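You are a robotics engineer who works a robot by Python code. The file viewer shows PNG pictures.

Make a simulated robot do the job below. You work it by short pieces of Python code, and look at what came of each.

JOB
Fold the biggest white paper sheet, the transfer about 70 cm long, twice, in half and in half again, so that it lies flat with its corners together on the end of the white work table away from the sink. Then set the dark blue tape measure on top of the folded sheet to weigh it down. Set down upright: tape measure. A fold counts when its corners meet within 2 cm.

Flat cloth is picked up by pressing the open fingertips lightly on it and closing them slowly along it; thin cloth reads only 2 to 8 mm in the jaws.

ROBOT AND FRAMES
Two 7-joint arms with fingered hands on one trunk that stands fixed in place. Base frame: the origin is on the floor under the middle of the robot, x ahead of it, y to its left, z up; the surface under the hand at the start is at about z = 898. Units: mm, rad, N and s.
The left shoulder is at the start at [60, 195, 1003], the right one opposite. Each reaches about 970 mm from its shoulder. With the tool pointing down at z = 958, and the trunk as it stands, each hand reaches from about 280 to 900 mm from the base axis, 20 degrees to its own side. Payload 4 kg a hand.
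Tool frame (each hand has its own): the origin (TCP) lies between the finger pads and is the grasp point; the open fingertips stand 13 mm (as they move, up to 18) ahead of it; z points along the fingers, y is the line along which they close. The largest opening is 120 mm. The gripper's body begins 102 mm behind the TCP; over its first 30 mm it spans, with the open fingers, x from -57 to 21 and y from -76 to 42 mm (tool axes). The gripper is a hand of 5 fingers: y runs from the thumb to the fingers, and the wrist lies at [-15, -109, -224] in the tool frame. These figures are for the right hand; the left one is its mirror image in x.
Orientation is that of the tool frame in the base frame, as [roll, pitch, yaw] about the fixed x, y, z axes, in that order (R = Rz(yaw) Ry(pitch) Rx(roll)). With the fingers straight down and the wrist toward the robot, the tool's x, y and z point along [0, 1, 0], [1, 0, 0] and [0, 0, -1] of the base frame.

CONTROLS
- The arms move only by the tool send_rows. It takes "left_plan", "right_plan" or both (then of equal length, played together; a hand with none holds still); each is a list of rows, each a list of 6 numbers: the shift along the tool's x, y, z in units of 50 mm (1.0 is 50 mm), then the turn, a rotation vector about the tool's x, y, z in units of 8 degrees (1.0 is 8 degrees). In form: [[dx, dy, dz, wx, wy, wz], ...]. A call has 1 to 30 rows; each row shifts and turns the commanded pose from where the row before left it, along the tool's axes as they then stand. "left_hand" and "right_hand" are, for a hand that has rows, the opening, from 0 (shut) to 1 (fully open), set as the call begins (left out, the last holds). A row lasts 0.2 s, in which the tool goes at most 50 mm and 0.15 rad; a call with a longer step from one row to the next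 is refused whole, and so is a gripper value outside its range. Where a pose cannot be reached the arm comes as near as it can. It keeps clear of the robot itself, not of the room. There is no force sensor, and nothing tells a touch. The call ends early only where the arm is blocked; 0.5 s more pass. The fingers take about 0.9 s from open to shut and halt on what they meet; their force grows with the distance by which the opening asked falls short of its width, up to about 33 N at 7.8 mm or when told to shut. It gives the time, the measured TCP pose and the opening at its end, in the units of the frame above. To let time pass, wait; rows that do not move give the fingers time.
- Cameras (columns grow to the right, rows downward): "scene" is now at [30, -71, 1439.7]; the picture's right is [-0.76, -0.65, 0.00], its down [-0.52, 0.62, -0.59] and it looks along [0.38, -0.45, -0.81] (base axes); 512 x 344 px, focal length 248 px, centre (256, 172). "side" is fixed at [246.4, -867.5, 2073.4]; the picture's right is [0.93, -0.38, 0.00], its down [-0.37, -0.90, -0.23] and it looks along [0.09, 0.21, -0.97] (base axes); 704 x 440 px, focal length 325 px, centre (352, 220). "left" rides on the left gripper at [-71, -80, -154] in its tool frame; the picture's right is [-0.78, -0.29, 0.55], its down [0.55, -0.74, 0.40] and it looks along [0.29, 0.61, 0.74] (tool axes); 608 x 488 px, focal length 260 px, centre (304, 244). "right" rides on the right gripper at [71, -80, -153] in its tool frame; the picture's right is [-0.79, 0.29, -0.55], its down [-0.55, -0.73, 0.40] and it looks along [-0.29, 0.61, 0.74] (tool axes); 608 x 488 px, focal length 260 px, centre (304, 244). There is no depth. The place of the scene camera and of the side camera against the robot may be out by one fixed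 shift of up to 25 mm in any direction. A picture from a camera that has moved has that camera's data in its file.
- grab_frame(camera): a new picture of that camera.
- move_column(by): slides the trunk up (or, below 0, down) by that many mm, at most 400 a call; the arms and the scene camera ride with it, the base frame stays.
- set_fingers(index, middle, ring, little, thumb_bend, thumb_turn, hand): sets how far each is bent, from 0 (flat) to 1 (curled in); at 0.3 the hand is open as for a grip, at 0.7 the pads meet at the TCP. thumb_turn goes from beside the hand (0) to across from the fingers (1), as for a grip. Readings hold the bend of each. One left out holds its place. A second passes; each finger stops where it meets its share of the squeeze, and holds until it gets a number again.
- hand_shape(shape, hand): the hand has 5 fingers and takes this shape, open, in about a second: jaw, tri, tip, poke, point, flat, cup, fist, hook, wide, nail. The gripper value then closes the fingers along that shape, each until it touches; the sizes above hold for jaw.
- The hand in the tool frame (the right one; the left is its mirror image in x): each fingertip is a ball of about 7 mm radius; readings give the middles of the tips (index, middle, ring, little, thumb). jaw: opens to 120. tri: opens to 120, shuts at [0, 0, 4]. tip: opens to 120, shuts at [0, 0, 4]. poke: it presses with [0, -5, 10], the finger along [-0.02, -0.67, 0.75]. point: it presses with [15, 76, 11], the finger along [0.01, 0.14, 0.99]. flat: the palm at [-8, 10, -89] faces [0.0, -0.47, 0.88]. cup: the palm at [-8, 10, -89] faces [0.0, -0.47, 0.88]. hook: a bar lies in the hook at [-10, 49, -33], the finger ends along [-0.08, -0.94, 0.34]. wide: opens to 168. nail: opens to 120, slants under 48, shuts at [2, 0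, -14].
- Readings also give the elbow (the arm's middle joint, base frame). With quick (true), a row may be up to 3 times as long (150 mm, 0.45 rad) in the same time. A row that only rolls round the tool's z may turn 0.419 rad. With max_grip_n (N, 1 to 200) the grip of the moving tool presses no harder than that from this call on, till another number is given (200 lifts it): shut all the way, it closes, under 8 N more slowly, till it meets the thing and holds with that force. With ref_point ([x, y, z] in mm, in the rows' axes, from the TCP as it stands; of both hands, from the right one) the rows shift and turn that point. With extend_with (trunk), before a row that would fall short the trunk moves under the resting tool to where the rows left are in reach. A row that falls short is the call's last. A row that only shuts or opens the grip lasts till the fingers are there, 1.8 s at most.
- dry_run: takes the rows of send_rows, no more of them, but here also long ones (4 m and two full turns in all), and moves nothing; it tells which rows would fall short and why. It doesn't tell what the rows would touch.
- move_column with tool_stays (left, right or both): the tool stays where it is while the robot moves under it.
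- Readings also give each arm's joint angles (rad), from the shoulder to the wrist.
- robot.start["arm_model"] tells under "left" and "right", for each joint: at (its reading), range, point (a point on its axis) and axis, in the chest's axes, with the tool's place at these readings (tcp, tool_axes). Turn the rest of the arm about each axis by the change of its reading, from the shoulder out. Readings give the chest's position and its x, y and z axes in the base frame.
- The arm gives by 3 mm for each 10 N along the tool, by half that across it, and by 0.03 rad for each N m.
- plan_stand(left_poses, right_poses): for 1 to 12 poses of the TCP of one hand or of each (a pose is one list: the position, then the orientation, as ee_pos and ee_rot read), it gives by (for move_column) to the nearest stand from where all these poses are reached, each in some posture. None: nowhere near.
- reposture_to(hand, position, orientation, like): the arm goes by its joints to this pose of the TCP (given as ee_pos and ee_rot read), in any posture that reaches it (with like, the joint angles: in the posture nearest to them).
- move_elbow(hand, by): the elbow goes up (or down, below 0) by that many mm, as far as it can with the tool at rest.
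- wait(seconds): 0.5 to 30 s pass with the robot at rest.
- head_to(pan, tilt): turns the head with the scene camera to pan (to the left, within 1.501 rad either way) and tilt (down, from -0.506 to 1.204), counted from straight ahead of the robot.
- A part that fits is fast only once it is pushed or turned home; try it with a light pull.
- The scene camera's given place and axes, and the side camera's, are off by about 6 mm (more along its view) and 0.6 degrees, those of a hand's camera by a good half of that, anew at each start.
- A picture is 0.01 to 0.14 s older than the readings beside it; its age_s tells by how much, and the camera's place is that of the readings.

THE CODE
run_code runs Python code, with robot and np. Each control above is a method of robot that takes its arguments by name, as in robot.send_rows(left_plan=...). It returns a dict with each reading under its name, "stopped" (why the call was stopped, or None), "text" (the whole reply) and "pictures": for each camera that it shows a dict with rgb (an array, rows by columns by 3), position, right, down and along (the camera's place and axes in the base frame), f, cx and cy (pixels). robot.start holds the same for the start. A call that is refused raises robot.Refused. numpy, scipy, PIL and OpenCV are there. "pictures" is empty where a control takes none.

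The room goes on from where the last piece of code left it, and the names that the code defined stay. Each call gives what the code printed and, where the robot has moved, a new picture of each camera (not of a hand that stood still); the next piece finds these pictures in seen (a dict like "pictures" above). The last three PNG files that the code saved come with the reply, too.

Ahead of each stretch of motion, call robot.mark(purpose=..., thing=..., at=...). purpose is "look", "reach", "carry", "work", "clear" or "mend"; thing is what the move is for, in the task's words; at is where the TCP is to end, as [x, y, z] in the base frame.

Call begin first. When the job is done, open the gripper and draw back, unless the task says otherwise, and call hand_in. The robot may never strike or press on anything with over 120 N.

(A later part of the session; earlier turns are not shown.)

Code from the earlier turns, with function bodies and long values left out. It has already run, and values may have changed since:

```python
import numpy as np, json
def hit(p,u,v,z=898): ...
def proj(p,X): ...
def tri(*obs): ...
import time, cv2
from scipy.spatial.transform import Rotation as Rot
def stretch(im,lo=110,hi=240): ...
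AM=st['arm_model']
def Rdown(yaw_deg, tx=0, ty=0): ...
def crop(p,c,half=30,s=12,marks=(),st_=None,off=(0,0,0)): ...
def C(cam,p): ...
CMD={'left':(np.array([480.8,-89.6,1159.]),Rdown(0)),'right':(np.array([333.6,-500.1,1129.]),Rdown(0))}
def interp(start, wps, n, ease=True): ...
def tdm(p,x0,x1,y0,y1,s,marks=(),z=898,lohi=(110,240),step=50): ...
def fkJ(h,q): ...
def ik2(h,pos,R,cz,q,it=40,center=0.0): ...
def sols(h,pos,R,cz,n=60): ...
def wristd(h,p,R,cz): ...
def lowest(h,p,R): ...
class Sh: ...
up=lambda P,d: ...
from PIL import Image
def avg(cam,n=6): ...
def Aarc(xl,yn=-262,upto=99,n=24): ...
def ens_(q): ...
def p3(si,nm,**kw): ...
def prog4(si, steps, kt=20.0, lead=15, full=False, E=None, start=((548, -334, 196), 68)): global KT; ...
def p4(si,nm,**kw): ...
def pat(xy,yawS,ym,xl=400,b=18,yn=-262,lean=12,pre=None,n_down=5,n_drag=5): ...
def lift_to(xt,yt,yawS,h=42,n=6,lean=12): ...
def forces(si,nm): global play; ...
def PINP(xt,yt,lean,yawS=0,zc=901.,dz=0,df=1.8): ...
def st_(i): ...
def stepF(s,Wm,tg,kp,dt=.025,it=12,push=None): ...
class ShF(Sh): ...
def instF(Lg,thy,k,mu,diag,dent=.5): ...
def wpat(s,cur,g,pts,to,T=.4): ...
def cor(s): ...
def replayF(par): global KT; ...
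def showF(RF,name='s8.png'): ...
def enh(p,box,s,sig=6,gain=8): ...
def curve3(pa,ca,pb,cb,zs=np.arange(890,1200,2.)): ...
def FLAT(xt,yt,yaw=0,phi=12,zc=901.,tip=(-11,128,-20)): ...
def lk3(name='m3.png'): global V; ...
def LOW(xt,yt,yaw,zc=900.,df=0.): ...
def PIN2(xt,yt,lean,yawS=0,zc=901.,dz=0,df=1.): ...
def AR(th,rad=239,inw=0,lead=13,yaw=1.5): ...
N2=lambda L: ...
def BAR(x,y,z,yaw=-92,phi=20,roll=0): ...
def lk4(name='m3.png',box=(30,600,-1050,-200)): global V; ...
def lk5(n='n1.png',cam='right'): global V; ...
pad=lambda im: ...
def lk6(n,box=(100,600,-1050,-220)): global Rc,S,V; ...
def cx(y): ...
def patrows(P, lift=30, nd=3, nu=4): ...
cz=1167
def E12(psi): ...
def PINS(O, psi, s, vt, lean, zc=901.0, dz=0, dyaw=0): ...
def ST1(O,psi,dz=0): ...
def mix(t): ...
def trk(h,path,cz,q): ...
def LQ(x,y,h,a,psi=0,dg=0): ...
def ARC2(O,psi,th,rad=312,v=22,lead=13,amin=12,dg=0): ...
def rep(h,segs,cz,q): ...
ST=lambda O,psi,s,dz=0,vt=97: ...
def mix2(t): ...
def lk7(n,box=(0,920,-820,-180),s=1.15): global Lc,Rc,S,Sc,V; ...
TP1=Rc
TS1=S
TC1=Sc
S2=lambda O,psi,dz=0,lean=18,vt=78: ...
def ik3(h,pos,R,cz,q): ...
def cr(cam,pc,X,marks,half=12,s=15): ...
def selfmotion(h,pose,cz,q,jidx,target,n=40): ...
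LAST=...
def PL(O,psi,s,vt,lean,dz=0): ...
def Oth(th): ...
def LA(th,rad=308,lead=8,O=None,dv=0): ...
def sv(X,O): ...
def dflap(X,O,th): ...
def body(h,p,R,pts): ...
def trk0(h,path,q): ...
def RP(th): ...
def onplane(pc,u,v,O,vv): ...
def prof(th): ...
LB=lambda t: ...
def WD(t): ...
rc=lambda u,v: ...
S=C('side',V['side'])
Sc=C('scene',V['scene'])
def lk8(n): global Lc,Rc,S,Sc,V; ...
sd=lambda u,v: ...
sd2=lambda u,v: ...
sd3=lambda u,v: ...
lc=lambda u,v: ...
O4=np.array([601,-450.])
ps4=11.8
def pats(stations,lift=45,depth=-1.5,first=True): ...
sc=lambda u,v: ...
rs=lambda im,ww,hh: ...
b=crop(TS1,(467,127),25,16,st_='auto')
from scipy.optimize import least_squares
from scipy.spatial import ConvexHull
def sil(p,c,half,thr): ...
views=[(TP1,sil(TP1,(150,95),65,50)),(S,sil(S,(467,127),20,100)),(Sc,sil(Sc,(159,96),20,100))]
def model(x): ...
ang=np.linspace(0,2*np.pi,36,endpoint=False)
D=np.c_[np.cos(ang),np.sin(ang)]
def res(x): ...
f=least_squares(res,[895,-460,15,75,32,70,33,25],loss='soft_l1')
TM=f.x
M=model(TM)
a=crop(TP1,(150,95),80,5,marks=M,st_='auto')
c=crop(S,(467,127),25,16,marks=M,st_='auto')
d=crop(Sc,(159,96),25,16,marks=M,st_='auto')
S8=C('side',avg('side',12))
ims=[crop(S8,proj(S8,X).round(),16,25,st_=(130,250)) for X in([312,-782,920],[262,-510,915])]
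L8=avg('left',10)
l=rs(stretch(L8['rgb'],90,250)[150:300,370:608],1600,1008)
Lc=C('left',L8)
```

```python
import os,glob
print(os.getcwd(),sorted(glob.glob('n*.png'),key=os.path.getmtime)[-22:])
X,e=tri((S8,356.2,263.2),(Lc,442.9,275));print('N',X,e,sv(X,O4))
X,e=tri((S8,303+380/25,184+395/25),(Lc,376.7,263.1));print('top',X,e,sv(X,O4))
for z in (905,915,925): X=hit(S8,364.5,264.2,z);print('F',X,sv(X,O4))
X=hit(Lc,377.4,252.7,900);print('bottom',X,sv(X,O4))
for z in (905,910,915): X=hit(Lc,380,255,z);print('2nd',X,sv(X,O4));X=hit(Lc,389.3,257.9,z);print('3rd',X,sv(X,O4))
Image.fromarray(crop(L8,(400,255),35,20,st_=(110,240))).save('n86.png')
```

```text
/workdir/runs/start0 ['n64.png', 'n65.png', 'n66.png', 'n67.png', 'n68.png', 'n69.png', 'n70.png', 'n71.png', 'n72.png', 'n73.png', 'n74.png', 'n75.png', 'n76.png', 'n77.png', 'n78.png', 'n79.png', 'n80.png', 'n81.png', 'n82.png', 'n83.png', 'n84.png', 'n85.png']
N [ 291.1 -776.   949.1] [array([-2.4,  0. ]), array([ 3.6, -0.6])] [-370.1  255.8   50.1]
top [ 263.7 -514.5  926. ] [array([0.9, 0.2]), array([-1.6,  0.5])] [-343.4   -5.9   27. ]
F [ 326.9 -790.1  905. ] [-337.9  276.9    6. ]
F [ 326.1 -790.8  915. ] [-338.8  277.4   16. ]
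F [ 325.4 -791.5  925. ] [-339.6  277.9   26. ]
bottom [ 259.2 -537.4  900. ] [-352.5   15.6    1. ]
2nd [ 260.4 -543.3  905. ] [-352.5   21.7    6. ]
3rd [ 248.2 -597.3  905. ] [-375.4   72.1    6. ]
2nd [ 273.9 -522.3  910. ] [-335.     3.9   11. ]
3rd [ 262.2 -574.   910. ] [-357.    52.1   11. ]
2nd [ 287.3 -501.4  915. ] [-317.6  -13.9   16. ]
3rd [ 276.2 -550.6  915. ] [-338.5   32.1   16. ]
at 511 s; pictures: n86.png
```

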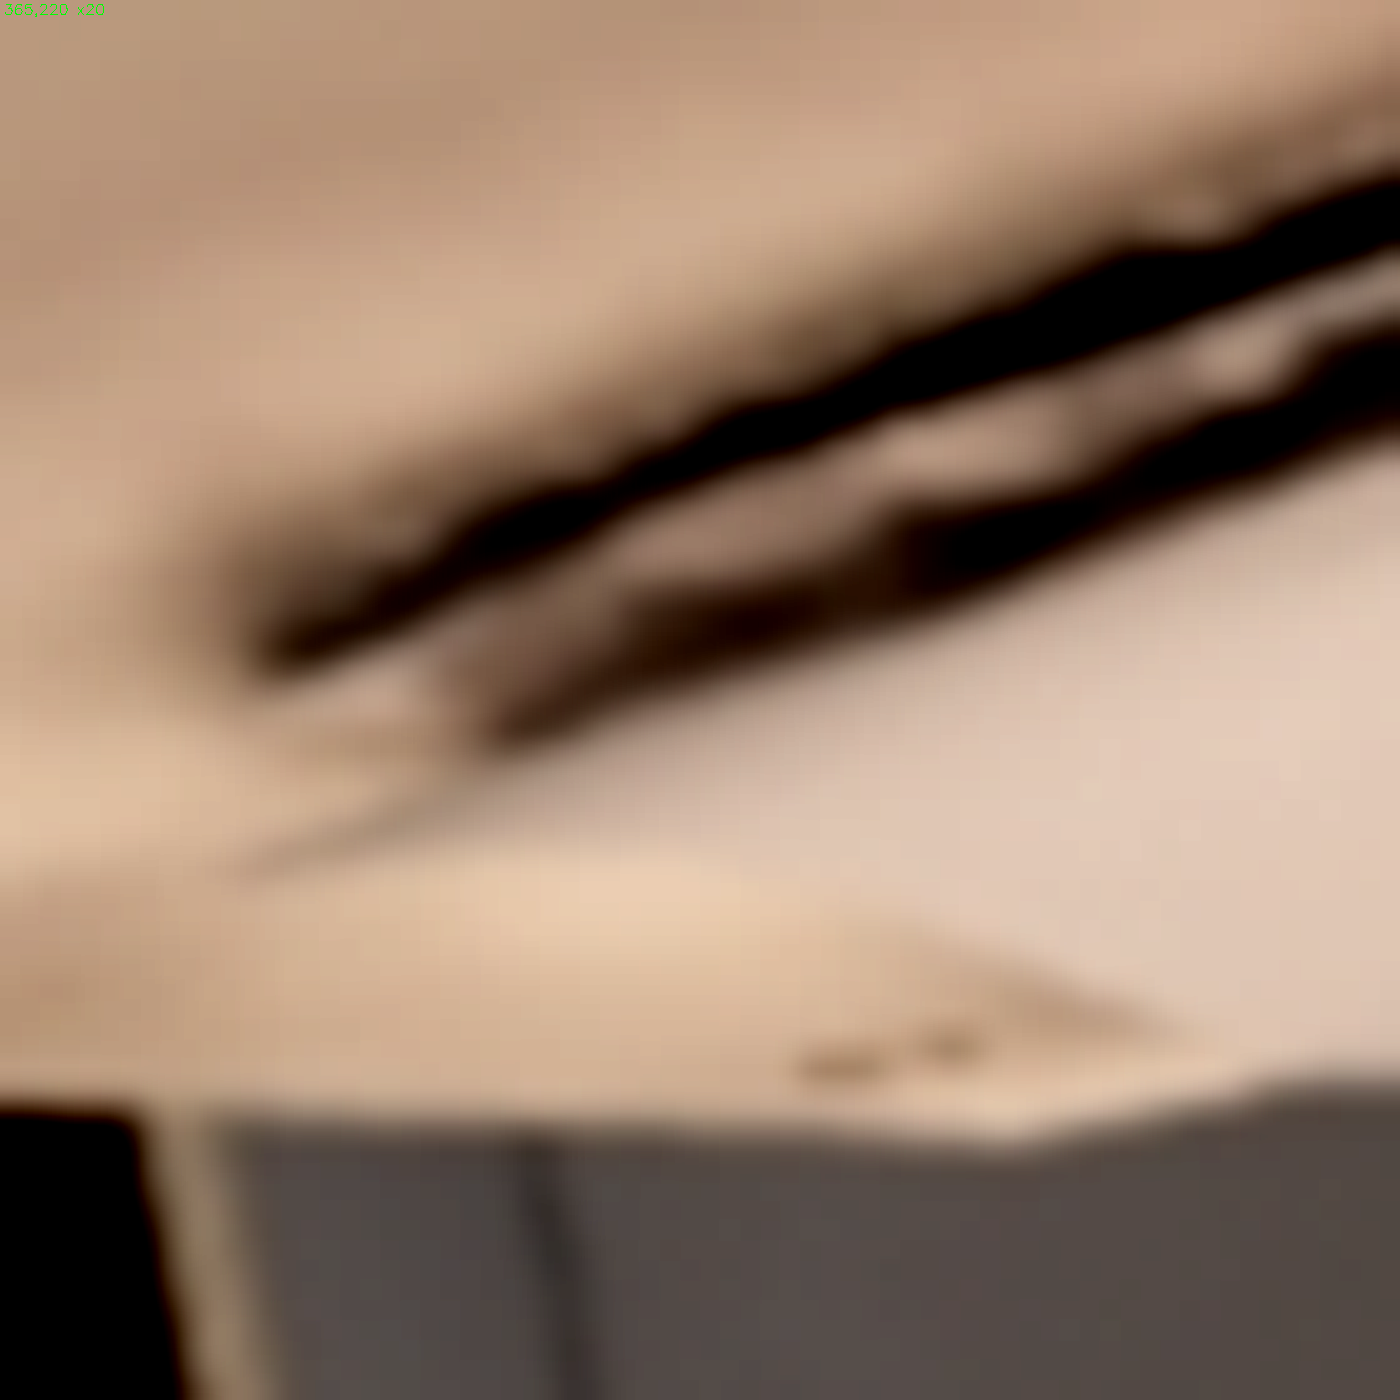

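```python
ims=[]
for i in range(69,81):
    im=Image.open('n%d.png'%i).convert('RGB');print(i,im.size)
    im=im.resize((600,int(600*im.size[1]/im.size[0])));c=Image.new('RGB',(600,490));c.paste(im,(0,0));a=np.array(c);cv2.putText(a,str(i),(5,30),0,1,(0,255,0),2);ims.append(a)
Image.fromarray(np.vstack([np.hstack(ims[k:k+3]) for k in range(0,12,3)])).save('n87.png')
```

```text
69 (1440, 480)
70 (1532, 1244)
71 (1430, 1100)
72 (1428, 900)
73 (1440, 480)
74 (1532, 1244)
75 (1532, 1244)
76 (1430, 1100)
77 (1428, 900)
78 (1532, 1244)
79 (1532, 1244)
80 (1532, 1244)
at 511 s; pictures: n87.png
```

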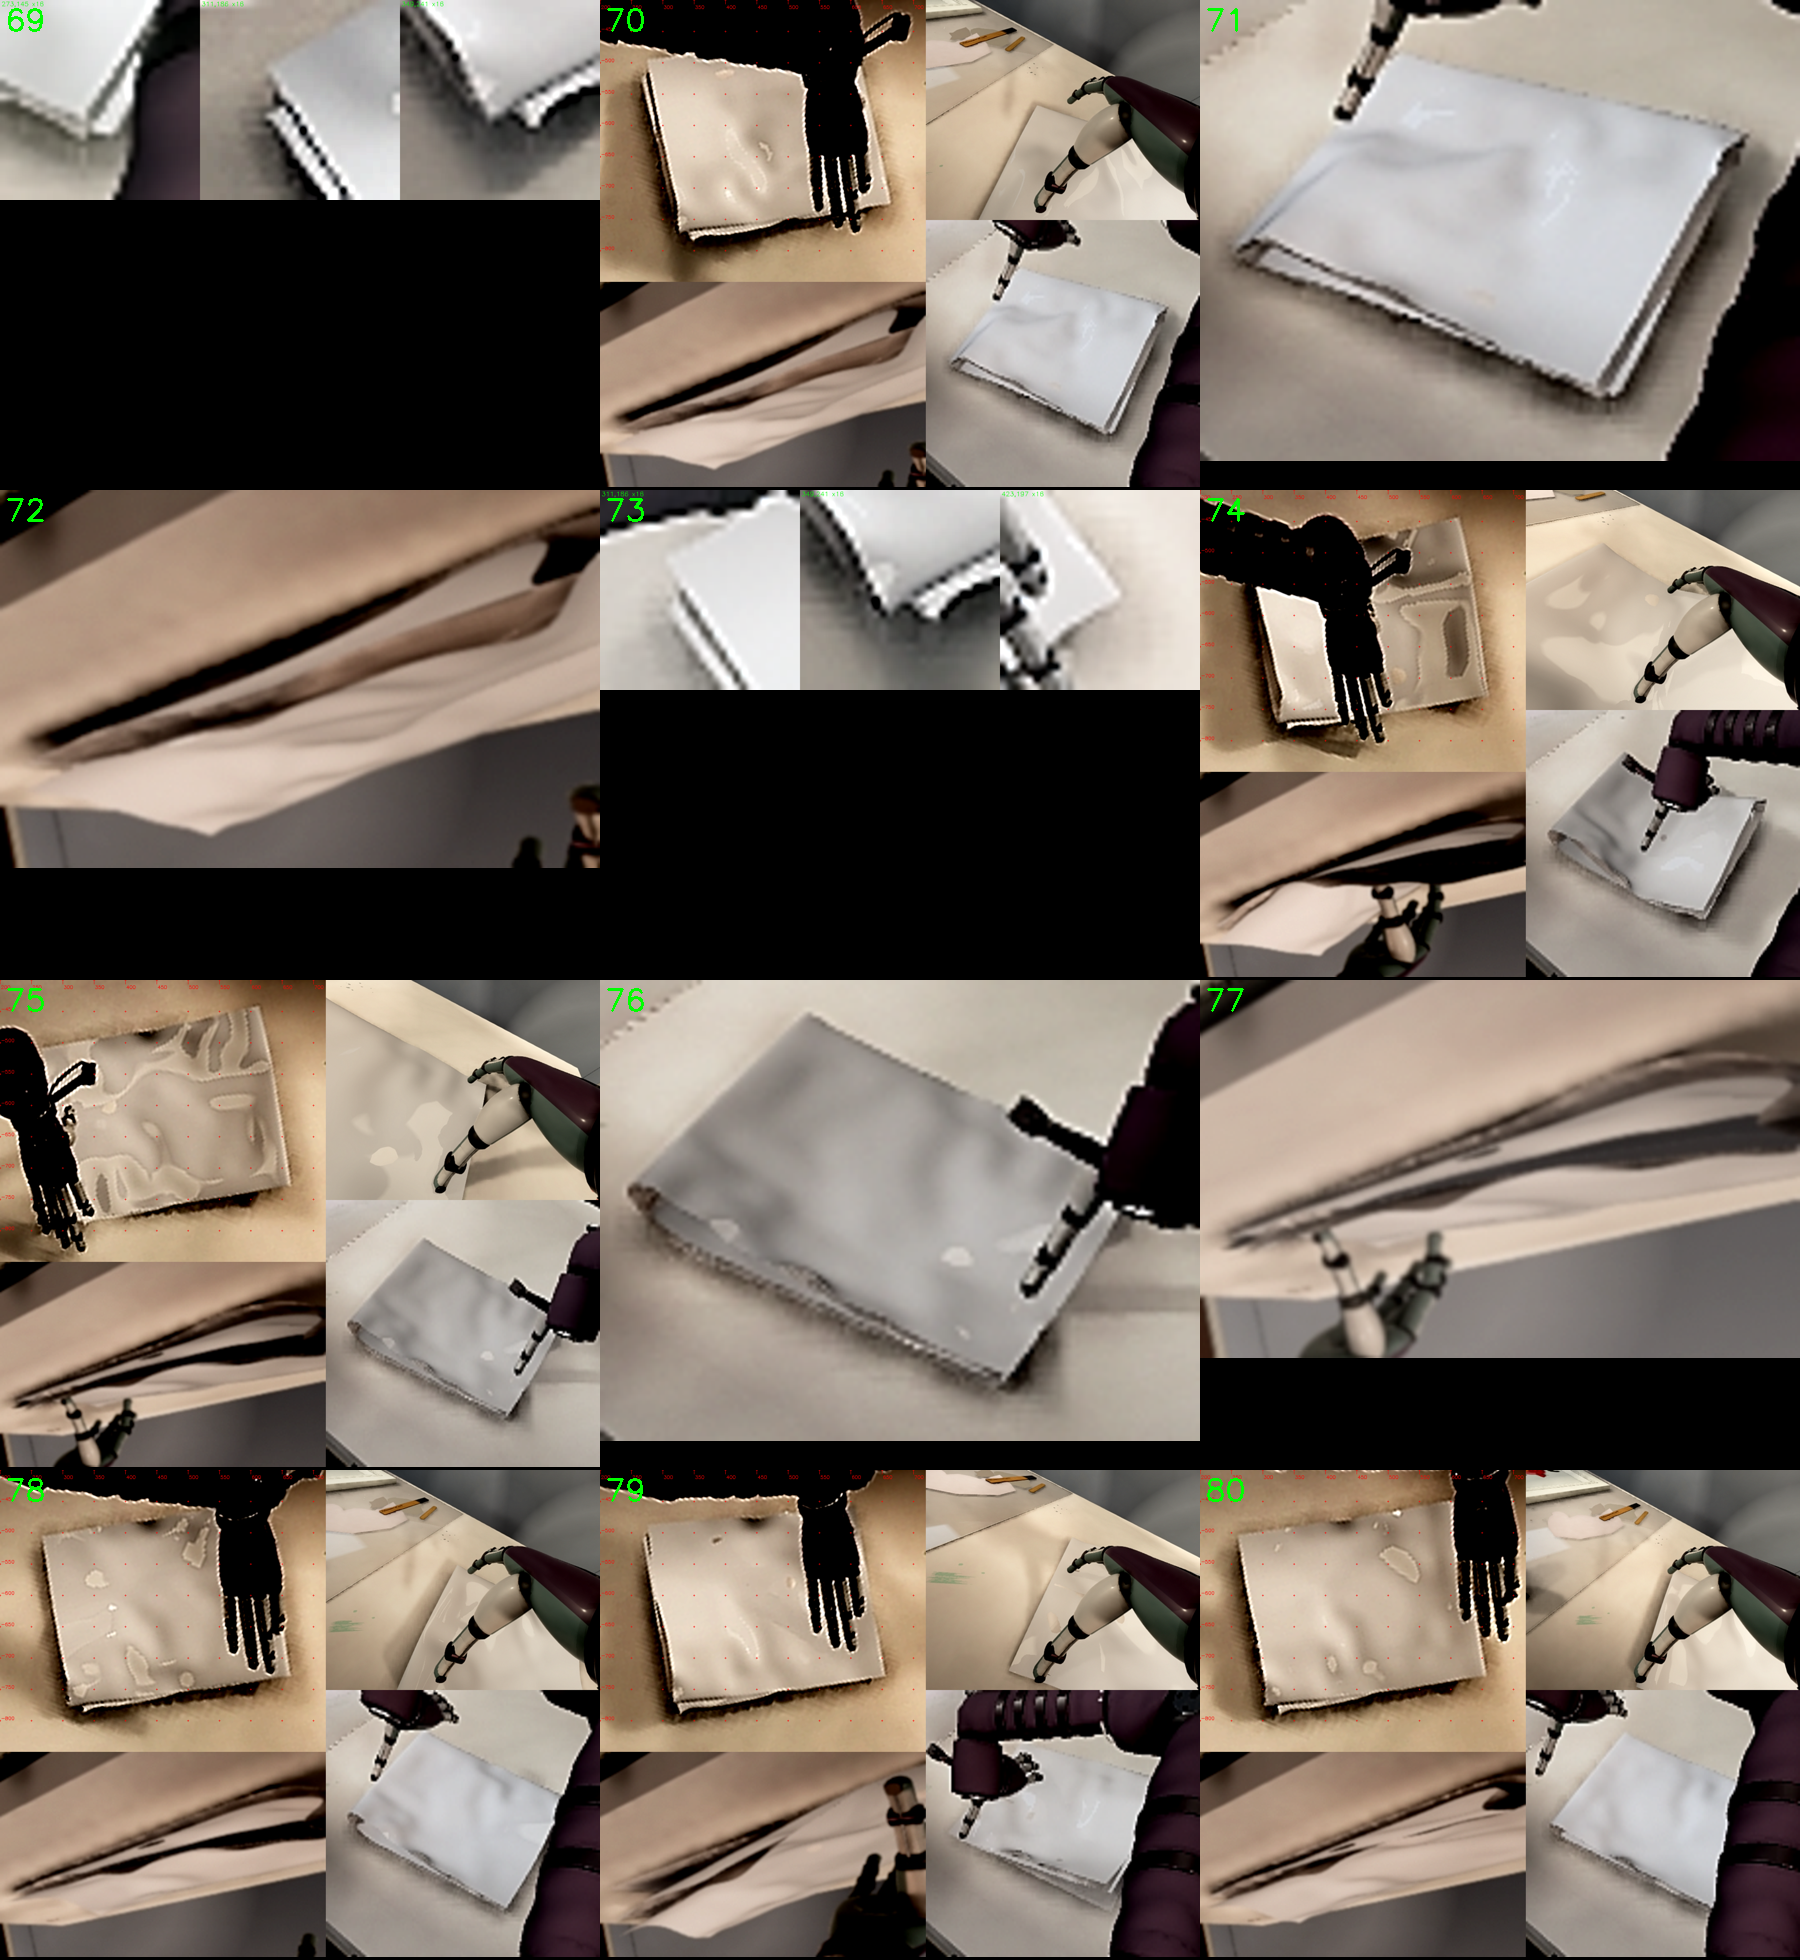

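View /workdir/runs/start0/n71.png

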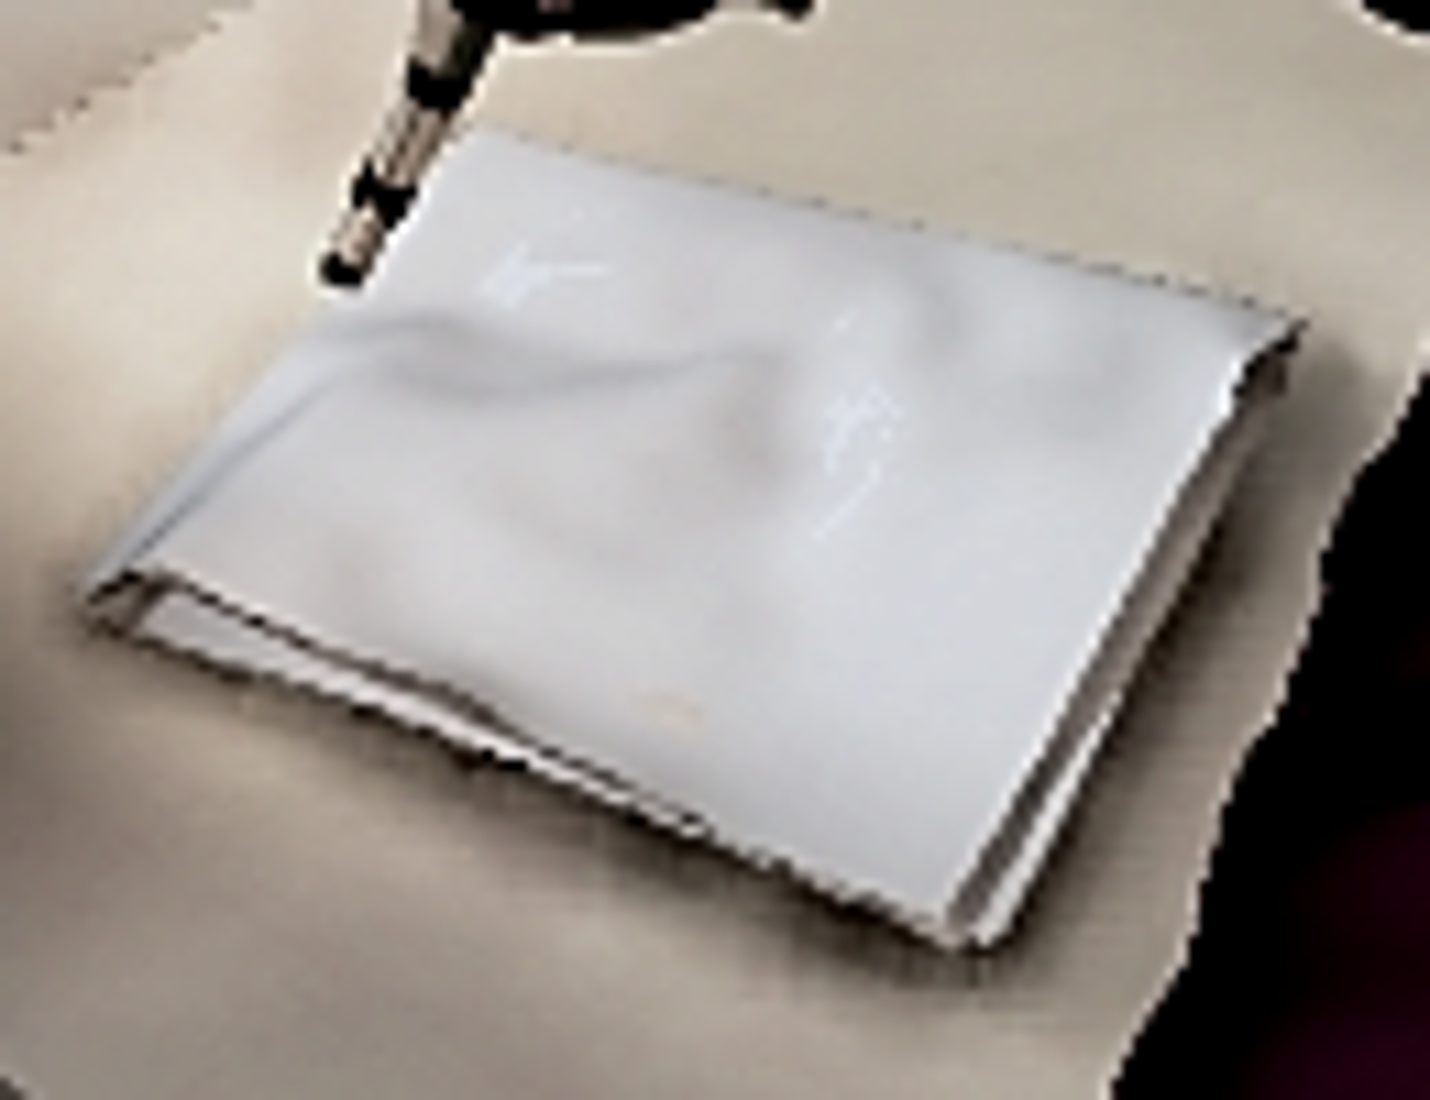

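View /workdir/runs/start0/n75.png

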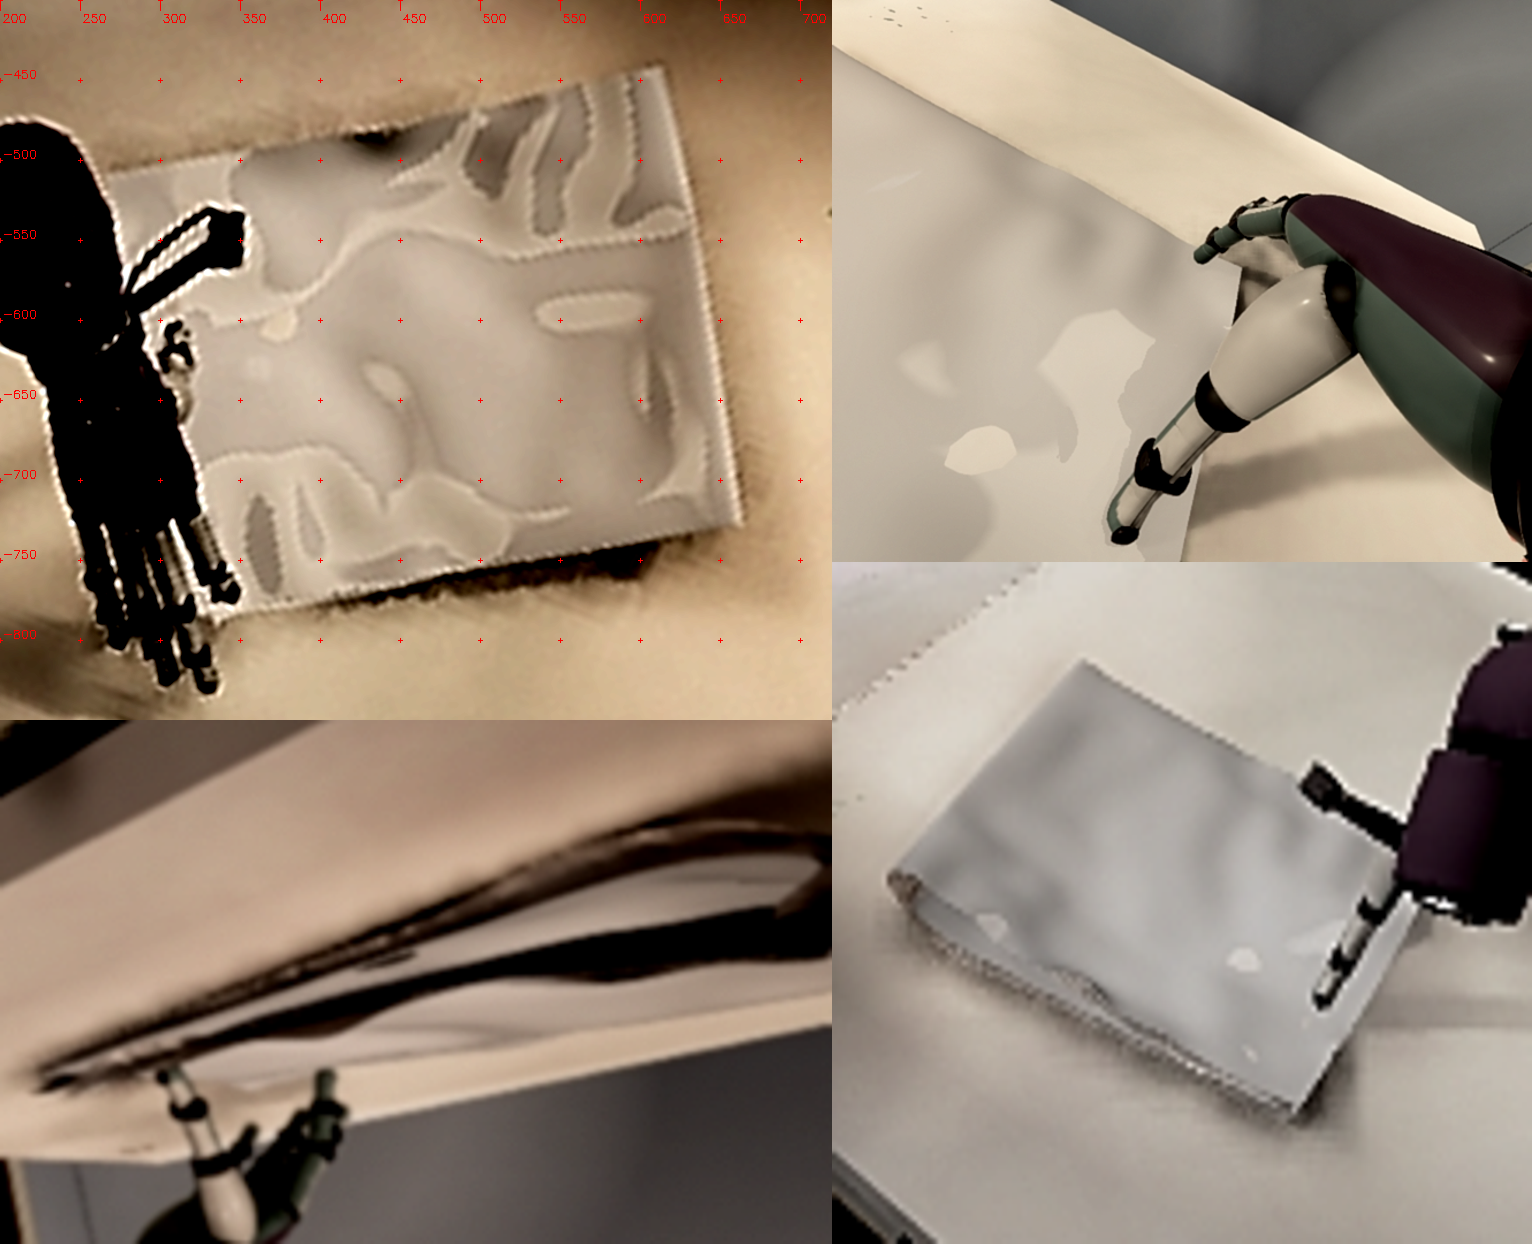

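View /workdir/runs/start0/n78.png

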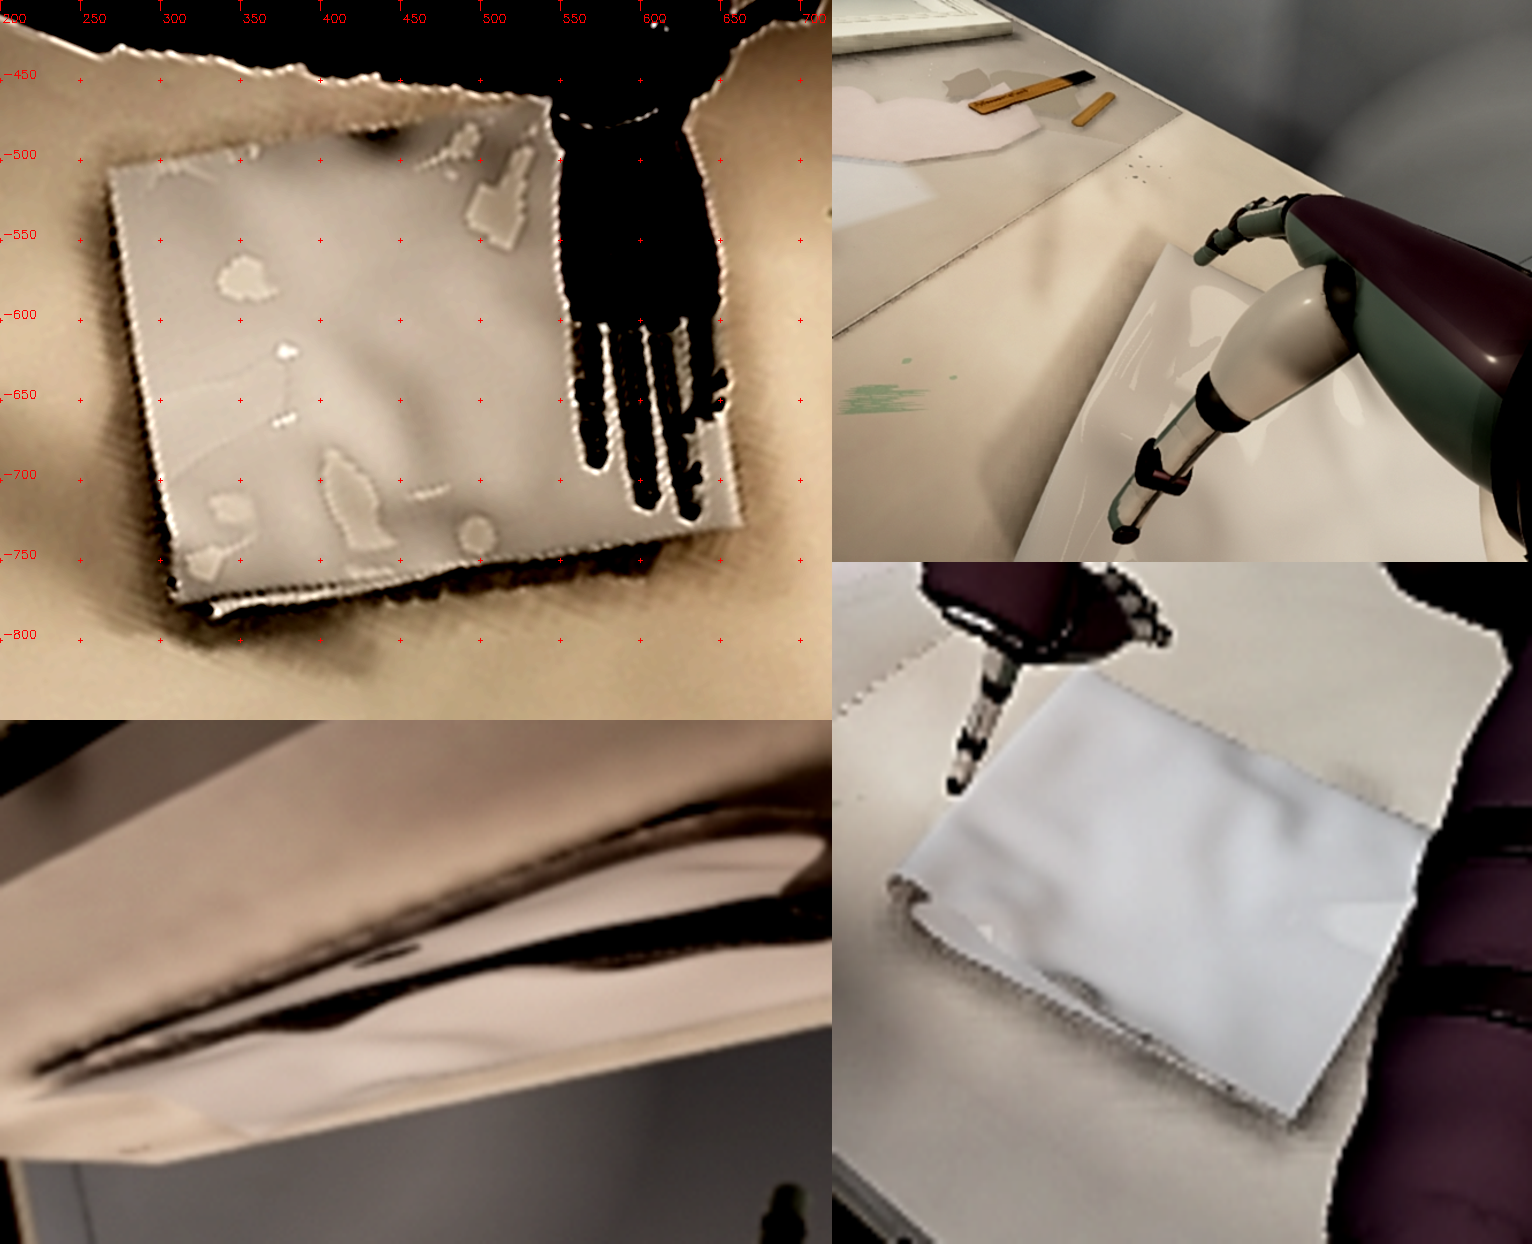

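```python
def TG(x,y,z,phi,th,tx=0): return (np.array([x,y,z],float),Rdown(phi-90,tx,th))
q0=np.array(LAST['right_joint angles']);print(np.round(AM['right']['range'],2).tolist())
for th in (35,40,45,50,55):
    g=TG(897,-464,938,3,th);print('th',th,'wristd %.0f'%wristd('right',*g,cz),'up %.0f'%wristd('right',*up(g,80),cz),'lowest %.0f'%lowest('right',*g))
    for m,q,pts in sols('right',*g,cz,25)[:4]: print('    %.2f'%m,np.round(q,2).tolist(),np.round(pts[3]))
e1,e2=E12(ps4);Pp=np.array(O4)-305*e1+100*e2;print(Pp)
for phi in (40,25,12,-10,-40,-60,-78,-100,-120):
    g=TG(*Pp,948,phi,45);so=sols('right',*g,cz,25);print('phi',phi,'wristd %.0f'%wristd('right',*g,cz))
    for m,q,pts in so[:3]: print('    %.2f'%m,np.round(q,2).tolist(),np.round(pts[3]))
```

```text
[[-2.25, 2.25], [-1.47, 2.06], [-2.57, 2.57], [0.03, 2.57], [-2.86, 2.86], [-2.01, 2.01], [-3.0, 3.0]]
th 35 wristd 713 up 711 lowest 28
    0.65 [0.25, 1.29, 0.05, 0.71, -1.45, 0.71, 2.35] [ 399. -295. 1195.]
    0.56 [0.08, 1.38, -0.49, 0.6, -0.79, 0.6, 2.16] [ 410. -250. 1183.]
    0.52 [-0.01, 1.54, -1.66, 0.66, -2.09, -0.61, -1.89] [ 412. -232. 1169.]
th 40 wristd 700 up 697 lowest 28
    0.66 [-0.03, 1.4, -0.79, 0.74, -0.56, 0.4, 2.25] [ 412. -223. 1192.]
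    0.55 [-0.09, 1.51, -1.51, 0.85, -2.07, -0.42, -2.0] [ 414. -209. 1183.]
    0.49 [-0.04, 1.57, -1.22, 0.54, 0.2, 0.5, 1.89] [ 413. -212. 1148.]
    0.40 [0.39, 1.25, 0.3, 0.87, -1.87, 0.74, 2.6] [ 383. -336. 1200.]
th 45 wristd 689 up 684 lowest 28
    0.59 [-0.12, 1.47, -1.35, 0.97, -2.01, -0.23, -2.14] [ 413. -200. 1197.]
    0.57 [-0.1, 1.48, -1.04, 0.8, -0.27, 0.26, 2.25] [ 414. -197. 1179.]
    0.47 [0.36, 1.26, 0.23, 0.51, 1.67, -0.63, -0.96] [ 387. -327. 1195.]
    0.46 [-0.09, 1.6, -1.31, 0.66, 0.32, 0.36, 1.92] [ 414. -192. 1148.]
th 50 wristd 679 up 672 lowest 29
    0.71 [-0.08, 1.35, -1.07, 1.04, -2.13, 0.01, -2.22] [ 409. -221. 1222.]
    0.59 [0.23, 1.23, -0.23, 0.62, 1.93, -0.45, -0.74] [ 393. -306. 1217.]
    0.43 [-0.13, 1.63, -1.37, 0.74, 0.38, 0.24, 1.97] [ 413. -178. 1143.]
    0.41 [-0.17, 1.65, -1.56, 1.07, -1.25, -0.25, -2.58] [ 412. -164. 1148.]
th 55 wristd 671 up 663 lowest 25
    0.66 [0.15, 1.24, -0.43, 0.69, 1.88, -0.35, -0.46] [ 397. -287. 1223.]
    0.56 [0.01, 1.26, -0.81, 1.08, -2.3, 0.21, -2.22] [ 403. -252. 1236.]
    0.38 [-0.15, 1.68, -1.43, 0.8, 0.44, 0.14, 2.03] [ 411. -167. 1131.]
    0.26 [-0.16, 1.8, -1.73, 1.09, -0.9, -0.3, -2.64] [ 406. -152. 1104.]
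[ 322.9 -610.3]
phi 40 wristd 451
    0.77 [0.73, 0.54, -0.86, 1.79, 1.64, 1.21, -1.38] [ 192. -442. 1385.]
    0.48 [-0.7, -0.93, -1.61, 2.08, -0.48, 0.22, 0.04] [-132. -466. 1292.]
    0.39 [-0.78, -0.71, -2.02, 2.17, -1.92, -0.33, 1.46] [ -88. -465. 1343.]
phi 25 wristd 399
    0.58 [0.63, 0.49, -0.96, 1.98, 1.86, 1.09, -1.43] [ 190. -423. 1406.]
    0.47 [-0.69, -0.77, -1.68, 2.1, 0.4, 0.0, -0.6] [-108. -456. 1338.]
    0.28 [-0.63, -1.19, -1.66, 1.99, 1.96, -0.21, -2.55] [-184. -449. 1212.]
phi 12 wristd 359
    0.43 [0.53, 0.44, -1.02, 2.13, 2.08, 0.98, -1.5] [ 187. -407. 1422.]
    0.42 [-0.79, -0.57, -2.11, 2.14, 2.14, 0.39, -2.18] [ -62. -452. 1379.]
    0.38 [-0.63, -0.91, -1.57, 2.18, 0.69, -0.3, -0.85] [-142. -453. 1304.]
phi -10 wristd 310
    0.21 [-0.03, 0.95, -1.61, 2.35, 2.51, 1.08, -1.04] [ 345. -293. 1353.]
    0.20 [0.29, 0.41, -1.16, 2.37, 2.59, 0.87, -1.65] [ 198. -376. 1439.]
    0.20 [-0.76, -0.8, -1.58, 2.37, 0.53, -0.85, -0.29] [ -98. -469. 1327.]
phi -40 wristd 310
    0.26 [0.09, 0.45, -0.71, 2.3, 0.97, -0.79, 0.79] [ 235. -337. 1441.]
    0.26 [1.01, 0.32, 0.3, 2.3, 0.96, -1.04, 0.5] [ 145. -416. 1431.]
    0.25 [-1.28, -0.62, -1.89, 2.32, 0.87, -1.36, 0.17] [  34. -493. 1358.]
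phi -60 wristd 354
    0.44 [0.24, 0.45, -0.48, 2.13, 1.47, -0.95, 0.54] [ 233. -355. 1432.]
    0.43 [-0.33, 0.86, -1.25, 2.13, 1.82, -0.42, 0.47] [ 331. -219. 1395.]
    0.41 [-1.57, -0.66, -2.05, 2.14, 1.13, -1.6, 0.33] [  92. -503. 1340.]
phi -78 wristd 411
    0.62 [0.26, 0.52, -0.46, 1.94, 1.83, -1.08, 0.44] [ 253. -359. 1415.]
    0.45 [-0.45, 1.61, -1.47, 2.03, 0.56, 0.54, 2.42] [ 393.  -78. 1191.]
    0.29 [-0.48, 1.52, -1.69, 2.27, -2.34, -0.46, -1.22] [ 390.  -83. 1233.]
phi -100 wristd 486
    0.71 [0.35, 0.62, -0.41, 1.69, 2.15, -1.3, 0.4] [ 273. -375. 1386.]
    0.53 [0.49, 0.57, -0.07, 2.03, -1.1, 1.36, -2.34] [ 254. -390. 1391.]
    0.38 [-0.34, 1.65, -1.82, 1.98, -2.48, -1.0, -0.86] [ 404. -111. 1179.]
phi -120 wristd 552
    0.51 [0.46, 0.69, -0.14, 1.73, -0.78, 1.49, -2.36] [ 285. -389. 1361.]
    0.46 [0.53, 0.71, -0.28, 1.44, 2.34, -1.54, 0.46] [ 277. -408. 1350.]
    0.34 [-0.16, 1.64, -1.87, 1.71, -2.53, -1.39, -0.62] [ 413. -170. 1163.]
at 511 s; pictures: none, as the robot has not moved
```

```python
TH_=47
G=TG(897,-464,938,3,TH_);PG=(G[0]-G[1][:,2]*115,G[1]);print(PG[0],wristd('right',*PG,cz))
for seed in ([0.5,1.0,0.1,1.2,1.7,-0.5,-0.9],[0.3,1.0,-0.2,1.2,1.9,-0.5,-0.7],[0.6,1.1,0.4,1.2,1.5,-0.7,-1.0],[0.1,1.0,-0.5,1.2,2.1,-0.3,-0.7]):
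    e,q1,pts=ik2('right',*PG,cz,seed,60,0);print('err %.1f'%e,np.round(q1,2).tolist(),np.round(pts[3]))
    out=[]
    for t in np.linspace(0,1,9):
        T,Rt,p_,J=fkJ('right',q0+(q1-q0)*t);T=T+[0.7,-1.4,cz];a=CMD['right'][0];b=PG[0];u=np.clip((T-a)@(b-a)/((b-a)@(b-a)),0,1)
        out.append('%s d%.0f'%(np.round(T).astype(int).tolist(),np.linalg.norm(T-a-u*(b-a))))
    print('   ',' '.join(out))
    path=interp(PG,[G],6);qq=rep('right',[('in',path)],cz,q1)
    PLC=TG(325,-610,950,-78,TH_)
    car=interp(G,[(G[0]+[-25,0,70],G[1]),TG(620,-520,1060,-35,TH_),up(PLC,70),PLC],24);rep('right',[('carry',car)],cz,qq)
```

```text
[ 813.  -468.4 1016.4] 599.2712326953592
err 0.0 [0.29, 0.82, 0.02, 1.16, 1.53, -0.56, -0.53] [ 331. -344. 1341.]
    [627, -557, 1017] d6 [597, -653, 1186] d202 [562, -682, 1347] d364 [561, -650, 1466] d468 [607, -584, 1513] d502 [687, -522, 1474] d460 [766, -485, 1357] d341 [812, -471, 1191] d175 [813, -468, 1016] d0
   in err 0.0 margin 0.52 j4 [0.36, 1.25, 0.23, 0.55, 1.6, -0.61, -0.86] elbow [ 386. -330. 1200.] wrist [ 718. -365. 1080.]
   carry err 0.0 margin 0.55 j4 [0.25, 0.53, -0.46, 1.95, 1.81, -1.1, 0.49] elbow [ 258. -357. 1413.] wrist [ 395. -418. 1092.]
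err 0.0 [0.12, 0.83, -0.29, 1.16, 1.73, -0.43, -0.55] [ 341. -309. 1350.]
    [627, -557, 1017] d6 [600, -648, 1175] d189 [569, -679, 1325] d342 [567, -654, 1441] d444 [607, -596, 1493] d483 [681, -536, 1465] d452 [759, -495, 1361] d345 [808, -476, 1200] d184 [813, -468, 1016] d0
   in err 0.0 margin 0.52 j4 [0.33, 1.24, 0.11, 0.55, 1.72, -0.58, -0.86] elbow [ 388. -324. 1204.] wrist [ 718. -365. 1080.]
   carry err 0.0 margin 0.55 j4 [0.24, 0.54, -0.47, 1.95, 1.81, -1.09, 0.49] elbow [ 259. -355. 1413.] wrist [ 395. -418. 1092.]
err 0.1 [0.5, 0.85, 0.4, 1.16, 1.31, -0.71, -0.57] [ 318. -384. 1320.]
    [627, -557, 1017] d6 [593, -658, 1203] d219 [554, -681, 1377] d393 [556, -634, 1498] d497 [614, -558, 1534] d522 [703, -495, 1474] d460 [780, -463, 1339] d324 [817, -457, 1171] d155 [813, -468, 1016] d0
   in err 0.0 margin 0.52 j4 [0.41, 1.26, 0.4, 0.55, 1.44, -0.65, -0.86] elbow [ 383. -338. 1195.] wrist [ 718. -365. 1080.]
   carry err 0.0 margin 0.55 j4 [0.27, 0.53, -0.44, 1.95, 1.8, -1.11, 0.49] elbow [ 256. -359. 1413.] wrist [ 395. -418. 1092.]
err 0.0 [-0.04, 0.88, -0.6, 1.17, 2.02, -0.3, -0.64] [ 352. -274. 1352.]
    [627, -557, 1017] d6 [601, -641, 1163] d175 [575, -671, 1304] d318 [573, -651, 1414] d416 [610, -598, 1468] d458 [679, -540, 1449] d435 [754, -498, 1355] d340 [805, -477, 1202] d185 [813, -468, 1016] d0
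   in err 0.0 margin 0.52 j4 [0.31, 1.24, 0.01, 0.56, 1.81, -0.55, -0.87] elbow [ 389. -320. 1206.] wrist [ 718. -365. 1080.]
   carry err 0.0 margin 0.55 j4 [0.23, 0.54, -0.48, 1.95, 1.81, -1.09, 0.49] elbow [ 260. -354. 1413.] wrist [ 395. -418. 1092.]
at 511 s; pictures: none, as the robot has not moved
```

```python
robot.mark(purpose='reach',thing='dark blue tape measure',at=[float(x) for x in G[0]])
r=robot.hand_shape(shape='tri',hand='right');print(r['right_width'],r['right_fingertips'])
eul=Rot.from_matrix(PG[1]).as_euler('xyz').tolist()
try:
    r=robot.reposture_to(hand='right',position=PG[0].tolist(),orientation=eul,like=[0.29,0.82,0.02,1.16,1.53,-0.56,-0.53]);CMD['right']=PG;LAST=r;print(r['text'])
except robot.Refused as e: print('refused',e)
```

```text
113.0 [[8.2, 68.0, 4.1], [-8.6, 71.0, 5.0], [-22.9, -12.2, -58.9], [-38.6, -11.9, -68.0], [0.4, -67.3, 0.7]]
clock: 517.5
left_ee_pos: [429.9, -183.5, 1014.0]
left_ee_rot: [-1.317, -0.363, 2.733]
left_width: 30.0
left_shape: tip
left_bend: [0.59, 0.93, 0.95, 0.96, 0.6, 1.0]
left_fingertips: [[0.4, 23.6, 4.7], [8.6, -8.0, -56.5], [23.8, -10.2, -65.5], [38.0, -11.7, -72.8], [0.2, -23.0, 4.4]]
left_joint angles: [-0.145, 0.981, 0.232, 1.655, 0.763, 1.063, 1.257]
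left_elbow: [368.6, 202.3, 1341.6]
right_ee_pos: [813.9, -468.4, 1017.1]
right_ee_rot: [-3.139, -0.822, 0.049]
right_width: 112.1
right_shape: tri
right_bend: [0.3, 0.3, 0.95, 0.96, 0.34, 1.0]
right_fingertips: [[9.0, 66.4, 4.3], [-10.0, 66.5, 4.7], [-23.3, -10.3, -66.6], [-36.9, -10.5, -73.4], [0.4, -67.3, 0.7]]
right_joint angles: [0.286, 0.803, 0.016, 1.173, 1.52, -0.56, -0.52]
right_elbow: [328.9, -341.2, 1347.0]
trunk travel left (down, up): [-589.0, 1.0]
chest position: [3.9, -0.8, 1166.1]
chest axes: [[1.0, 0.0, -0.0027], [0.0, 1.0, 0.0011], [0.0027, -0.0011, 1.0]]
head pan, tilt: [-0.869, 0.944]
at 518 s; pictures: scene, right, side
```

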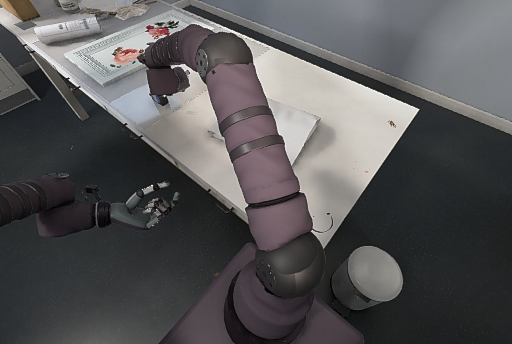

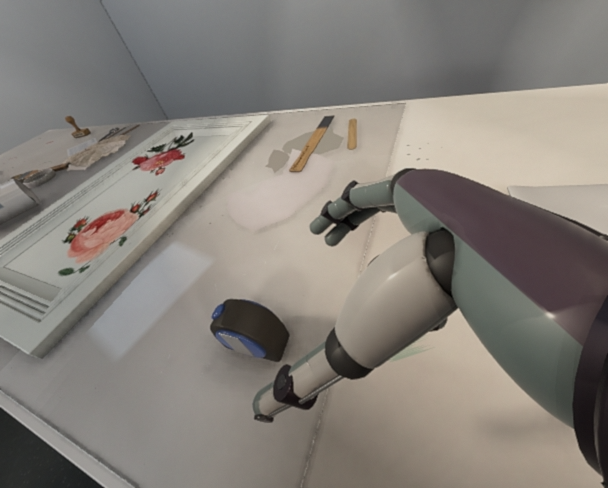

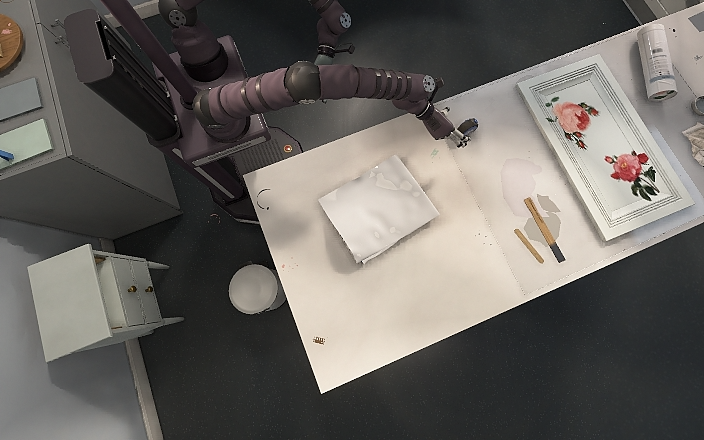

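```python
TP2=C('right',avg('right',4))
views=[(TP1,sil(TP1,(150,95),65,50)),(TP2,sil(TP2,(249,329),45,75))]
f=least_squares(res,[897,-464,3,66,31,68,28,28],loss='soft_l1');print(f.x.round(1),np.std(f.fun));TM=f.x
M=model(TM)
a=crop(TP1,(150,95),80,5,marks=M,st_='auto');b=crop(TP2,(249,329),50,8,marks=list(M)+[G[0]],st_='auto')
S=C('side',avg('side',4));Sc=C('scene',avg('scene',6))
c=crop(Sc,(300,135),40,10,st_=(90,240));d=np.array(Image.fromarray(tdm(S,200,720,-850,-400,1.6,z=899,step=50,lohi=(130,245))).resize((800,800*720//832)));d=np.vstack([d,np.zeros((800-d.shape[0],800,3),np.uint8)])
Image.fromarray(np.vstack([np.hstack([a,b]),np.hstack([c,d])])).save('n88.png')
```

```text
[ 895.8 -466.     0.9   67.4   28.6   63.8   24.1   30.6] 1.5369094814561999
at 522 s; pictures: n88.png
```

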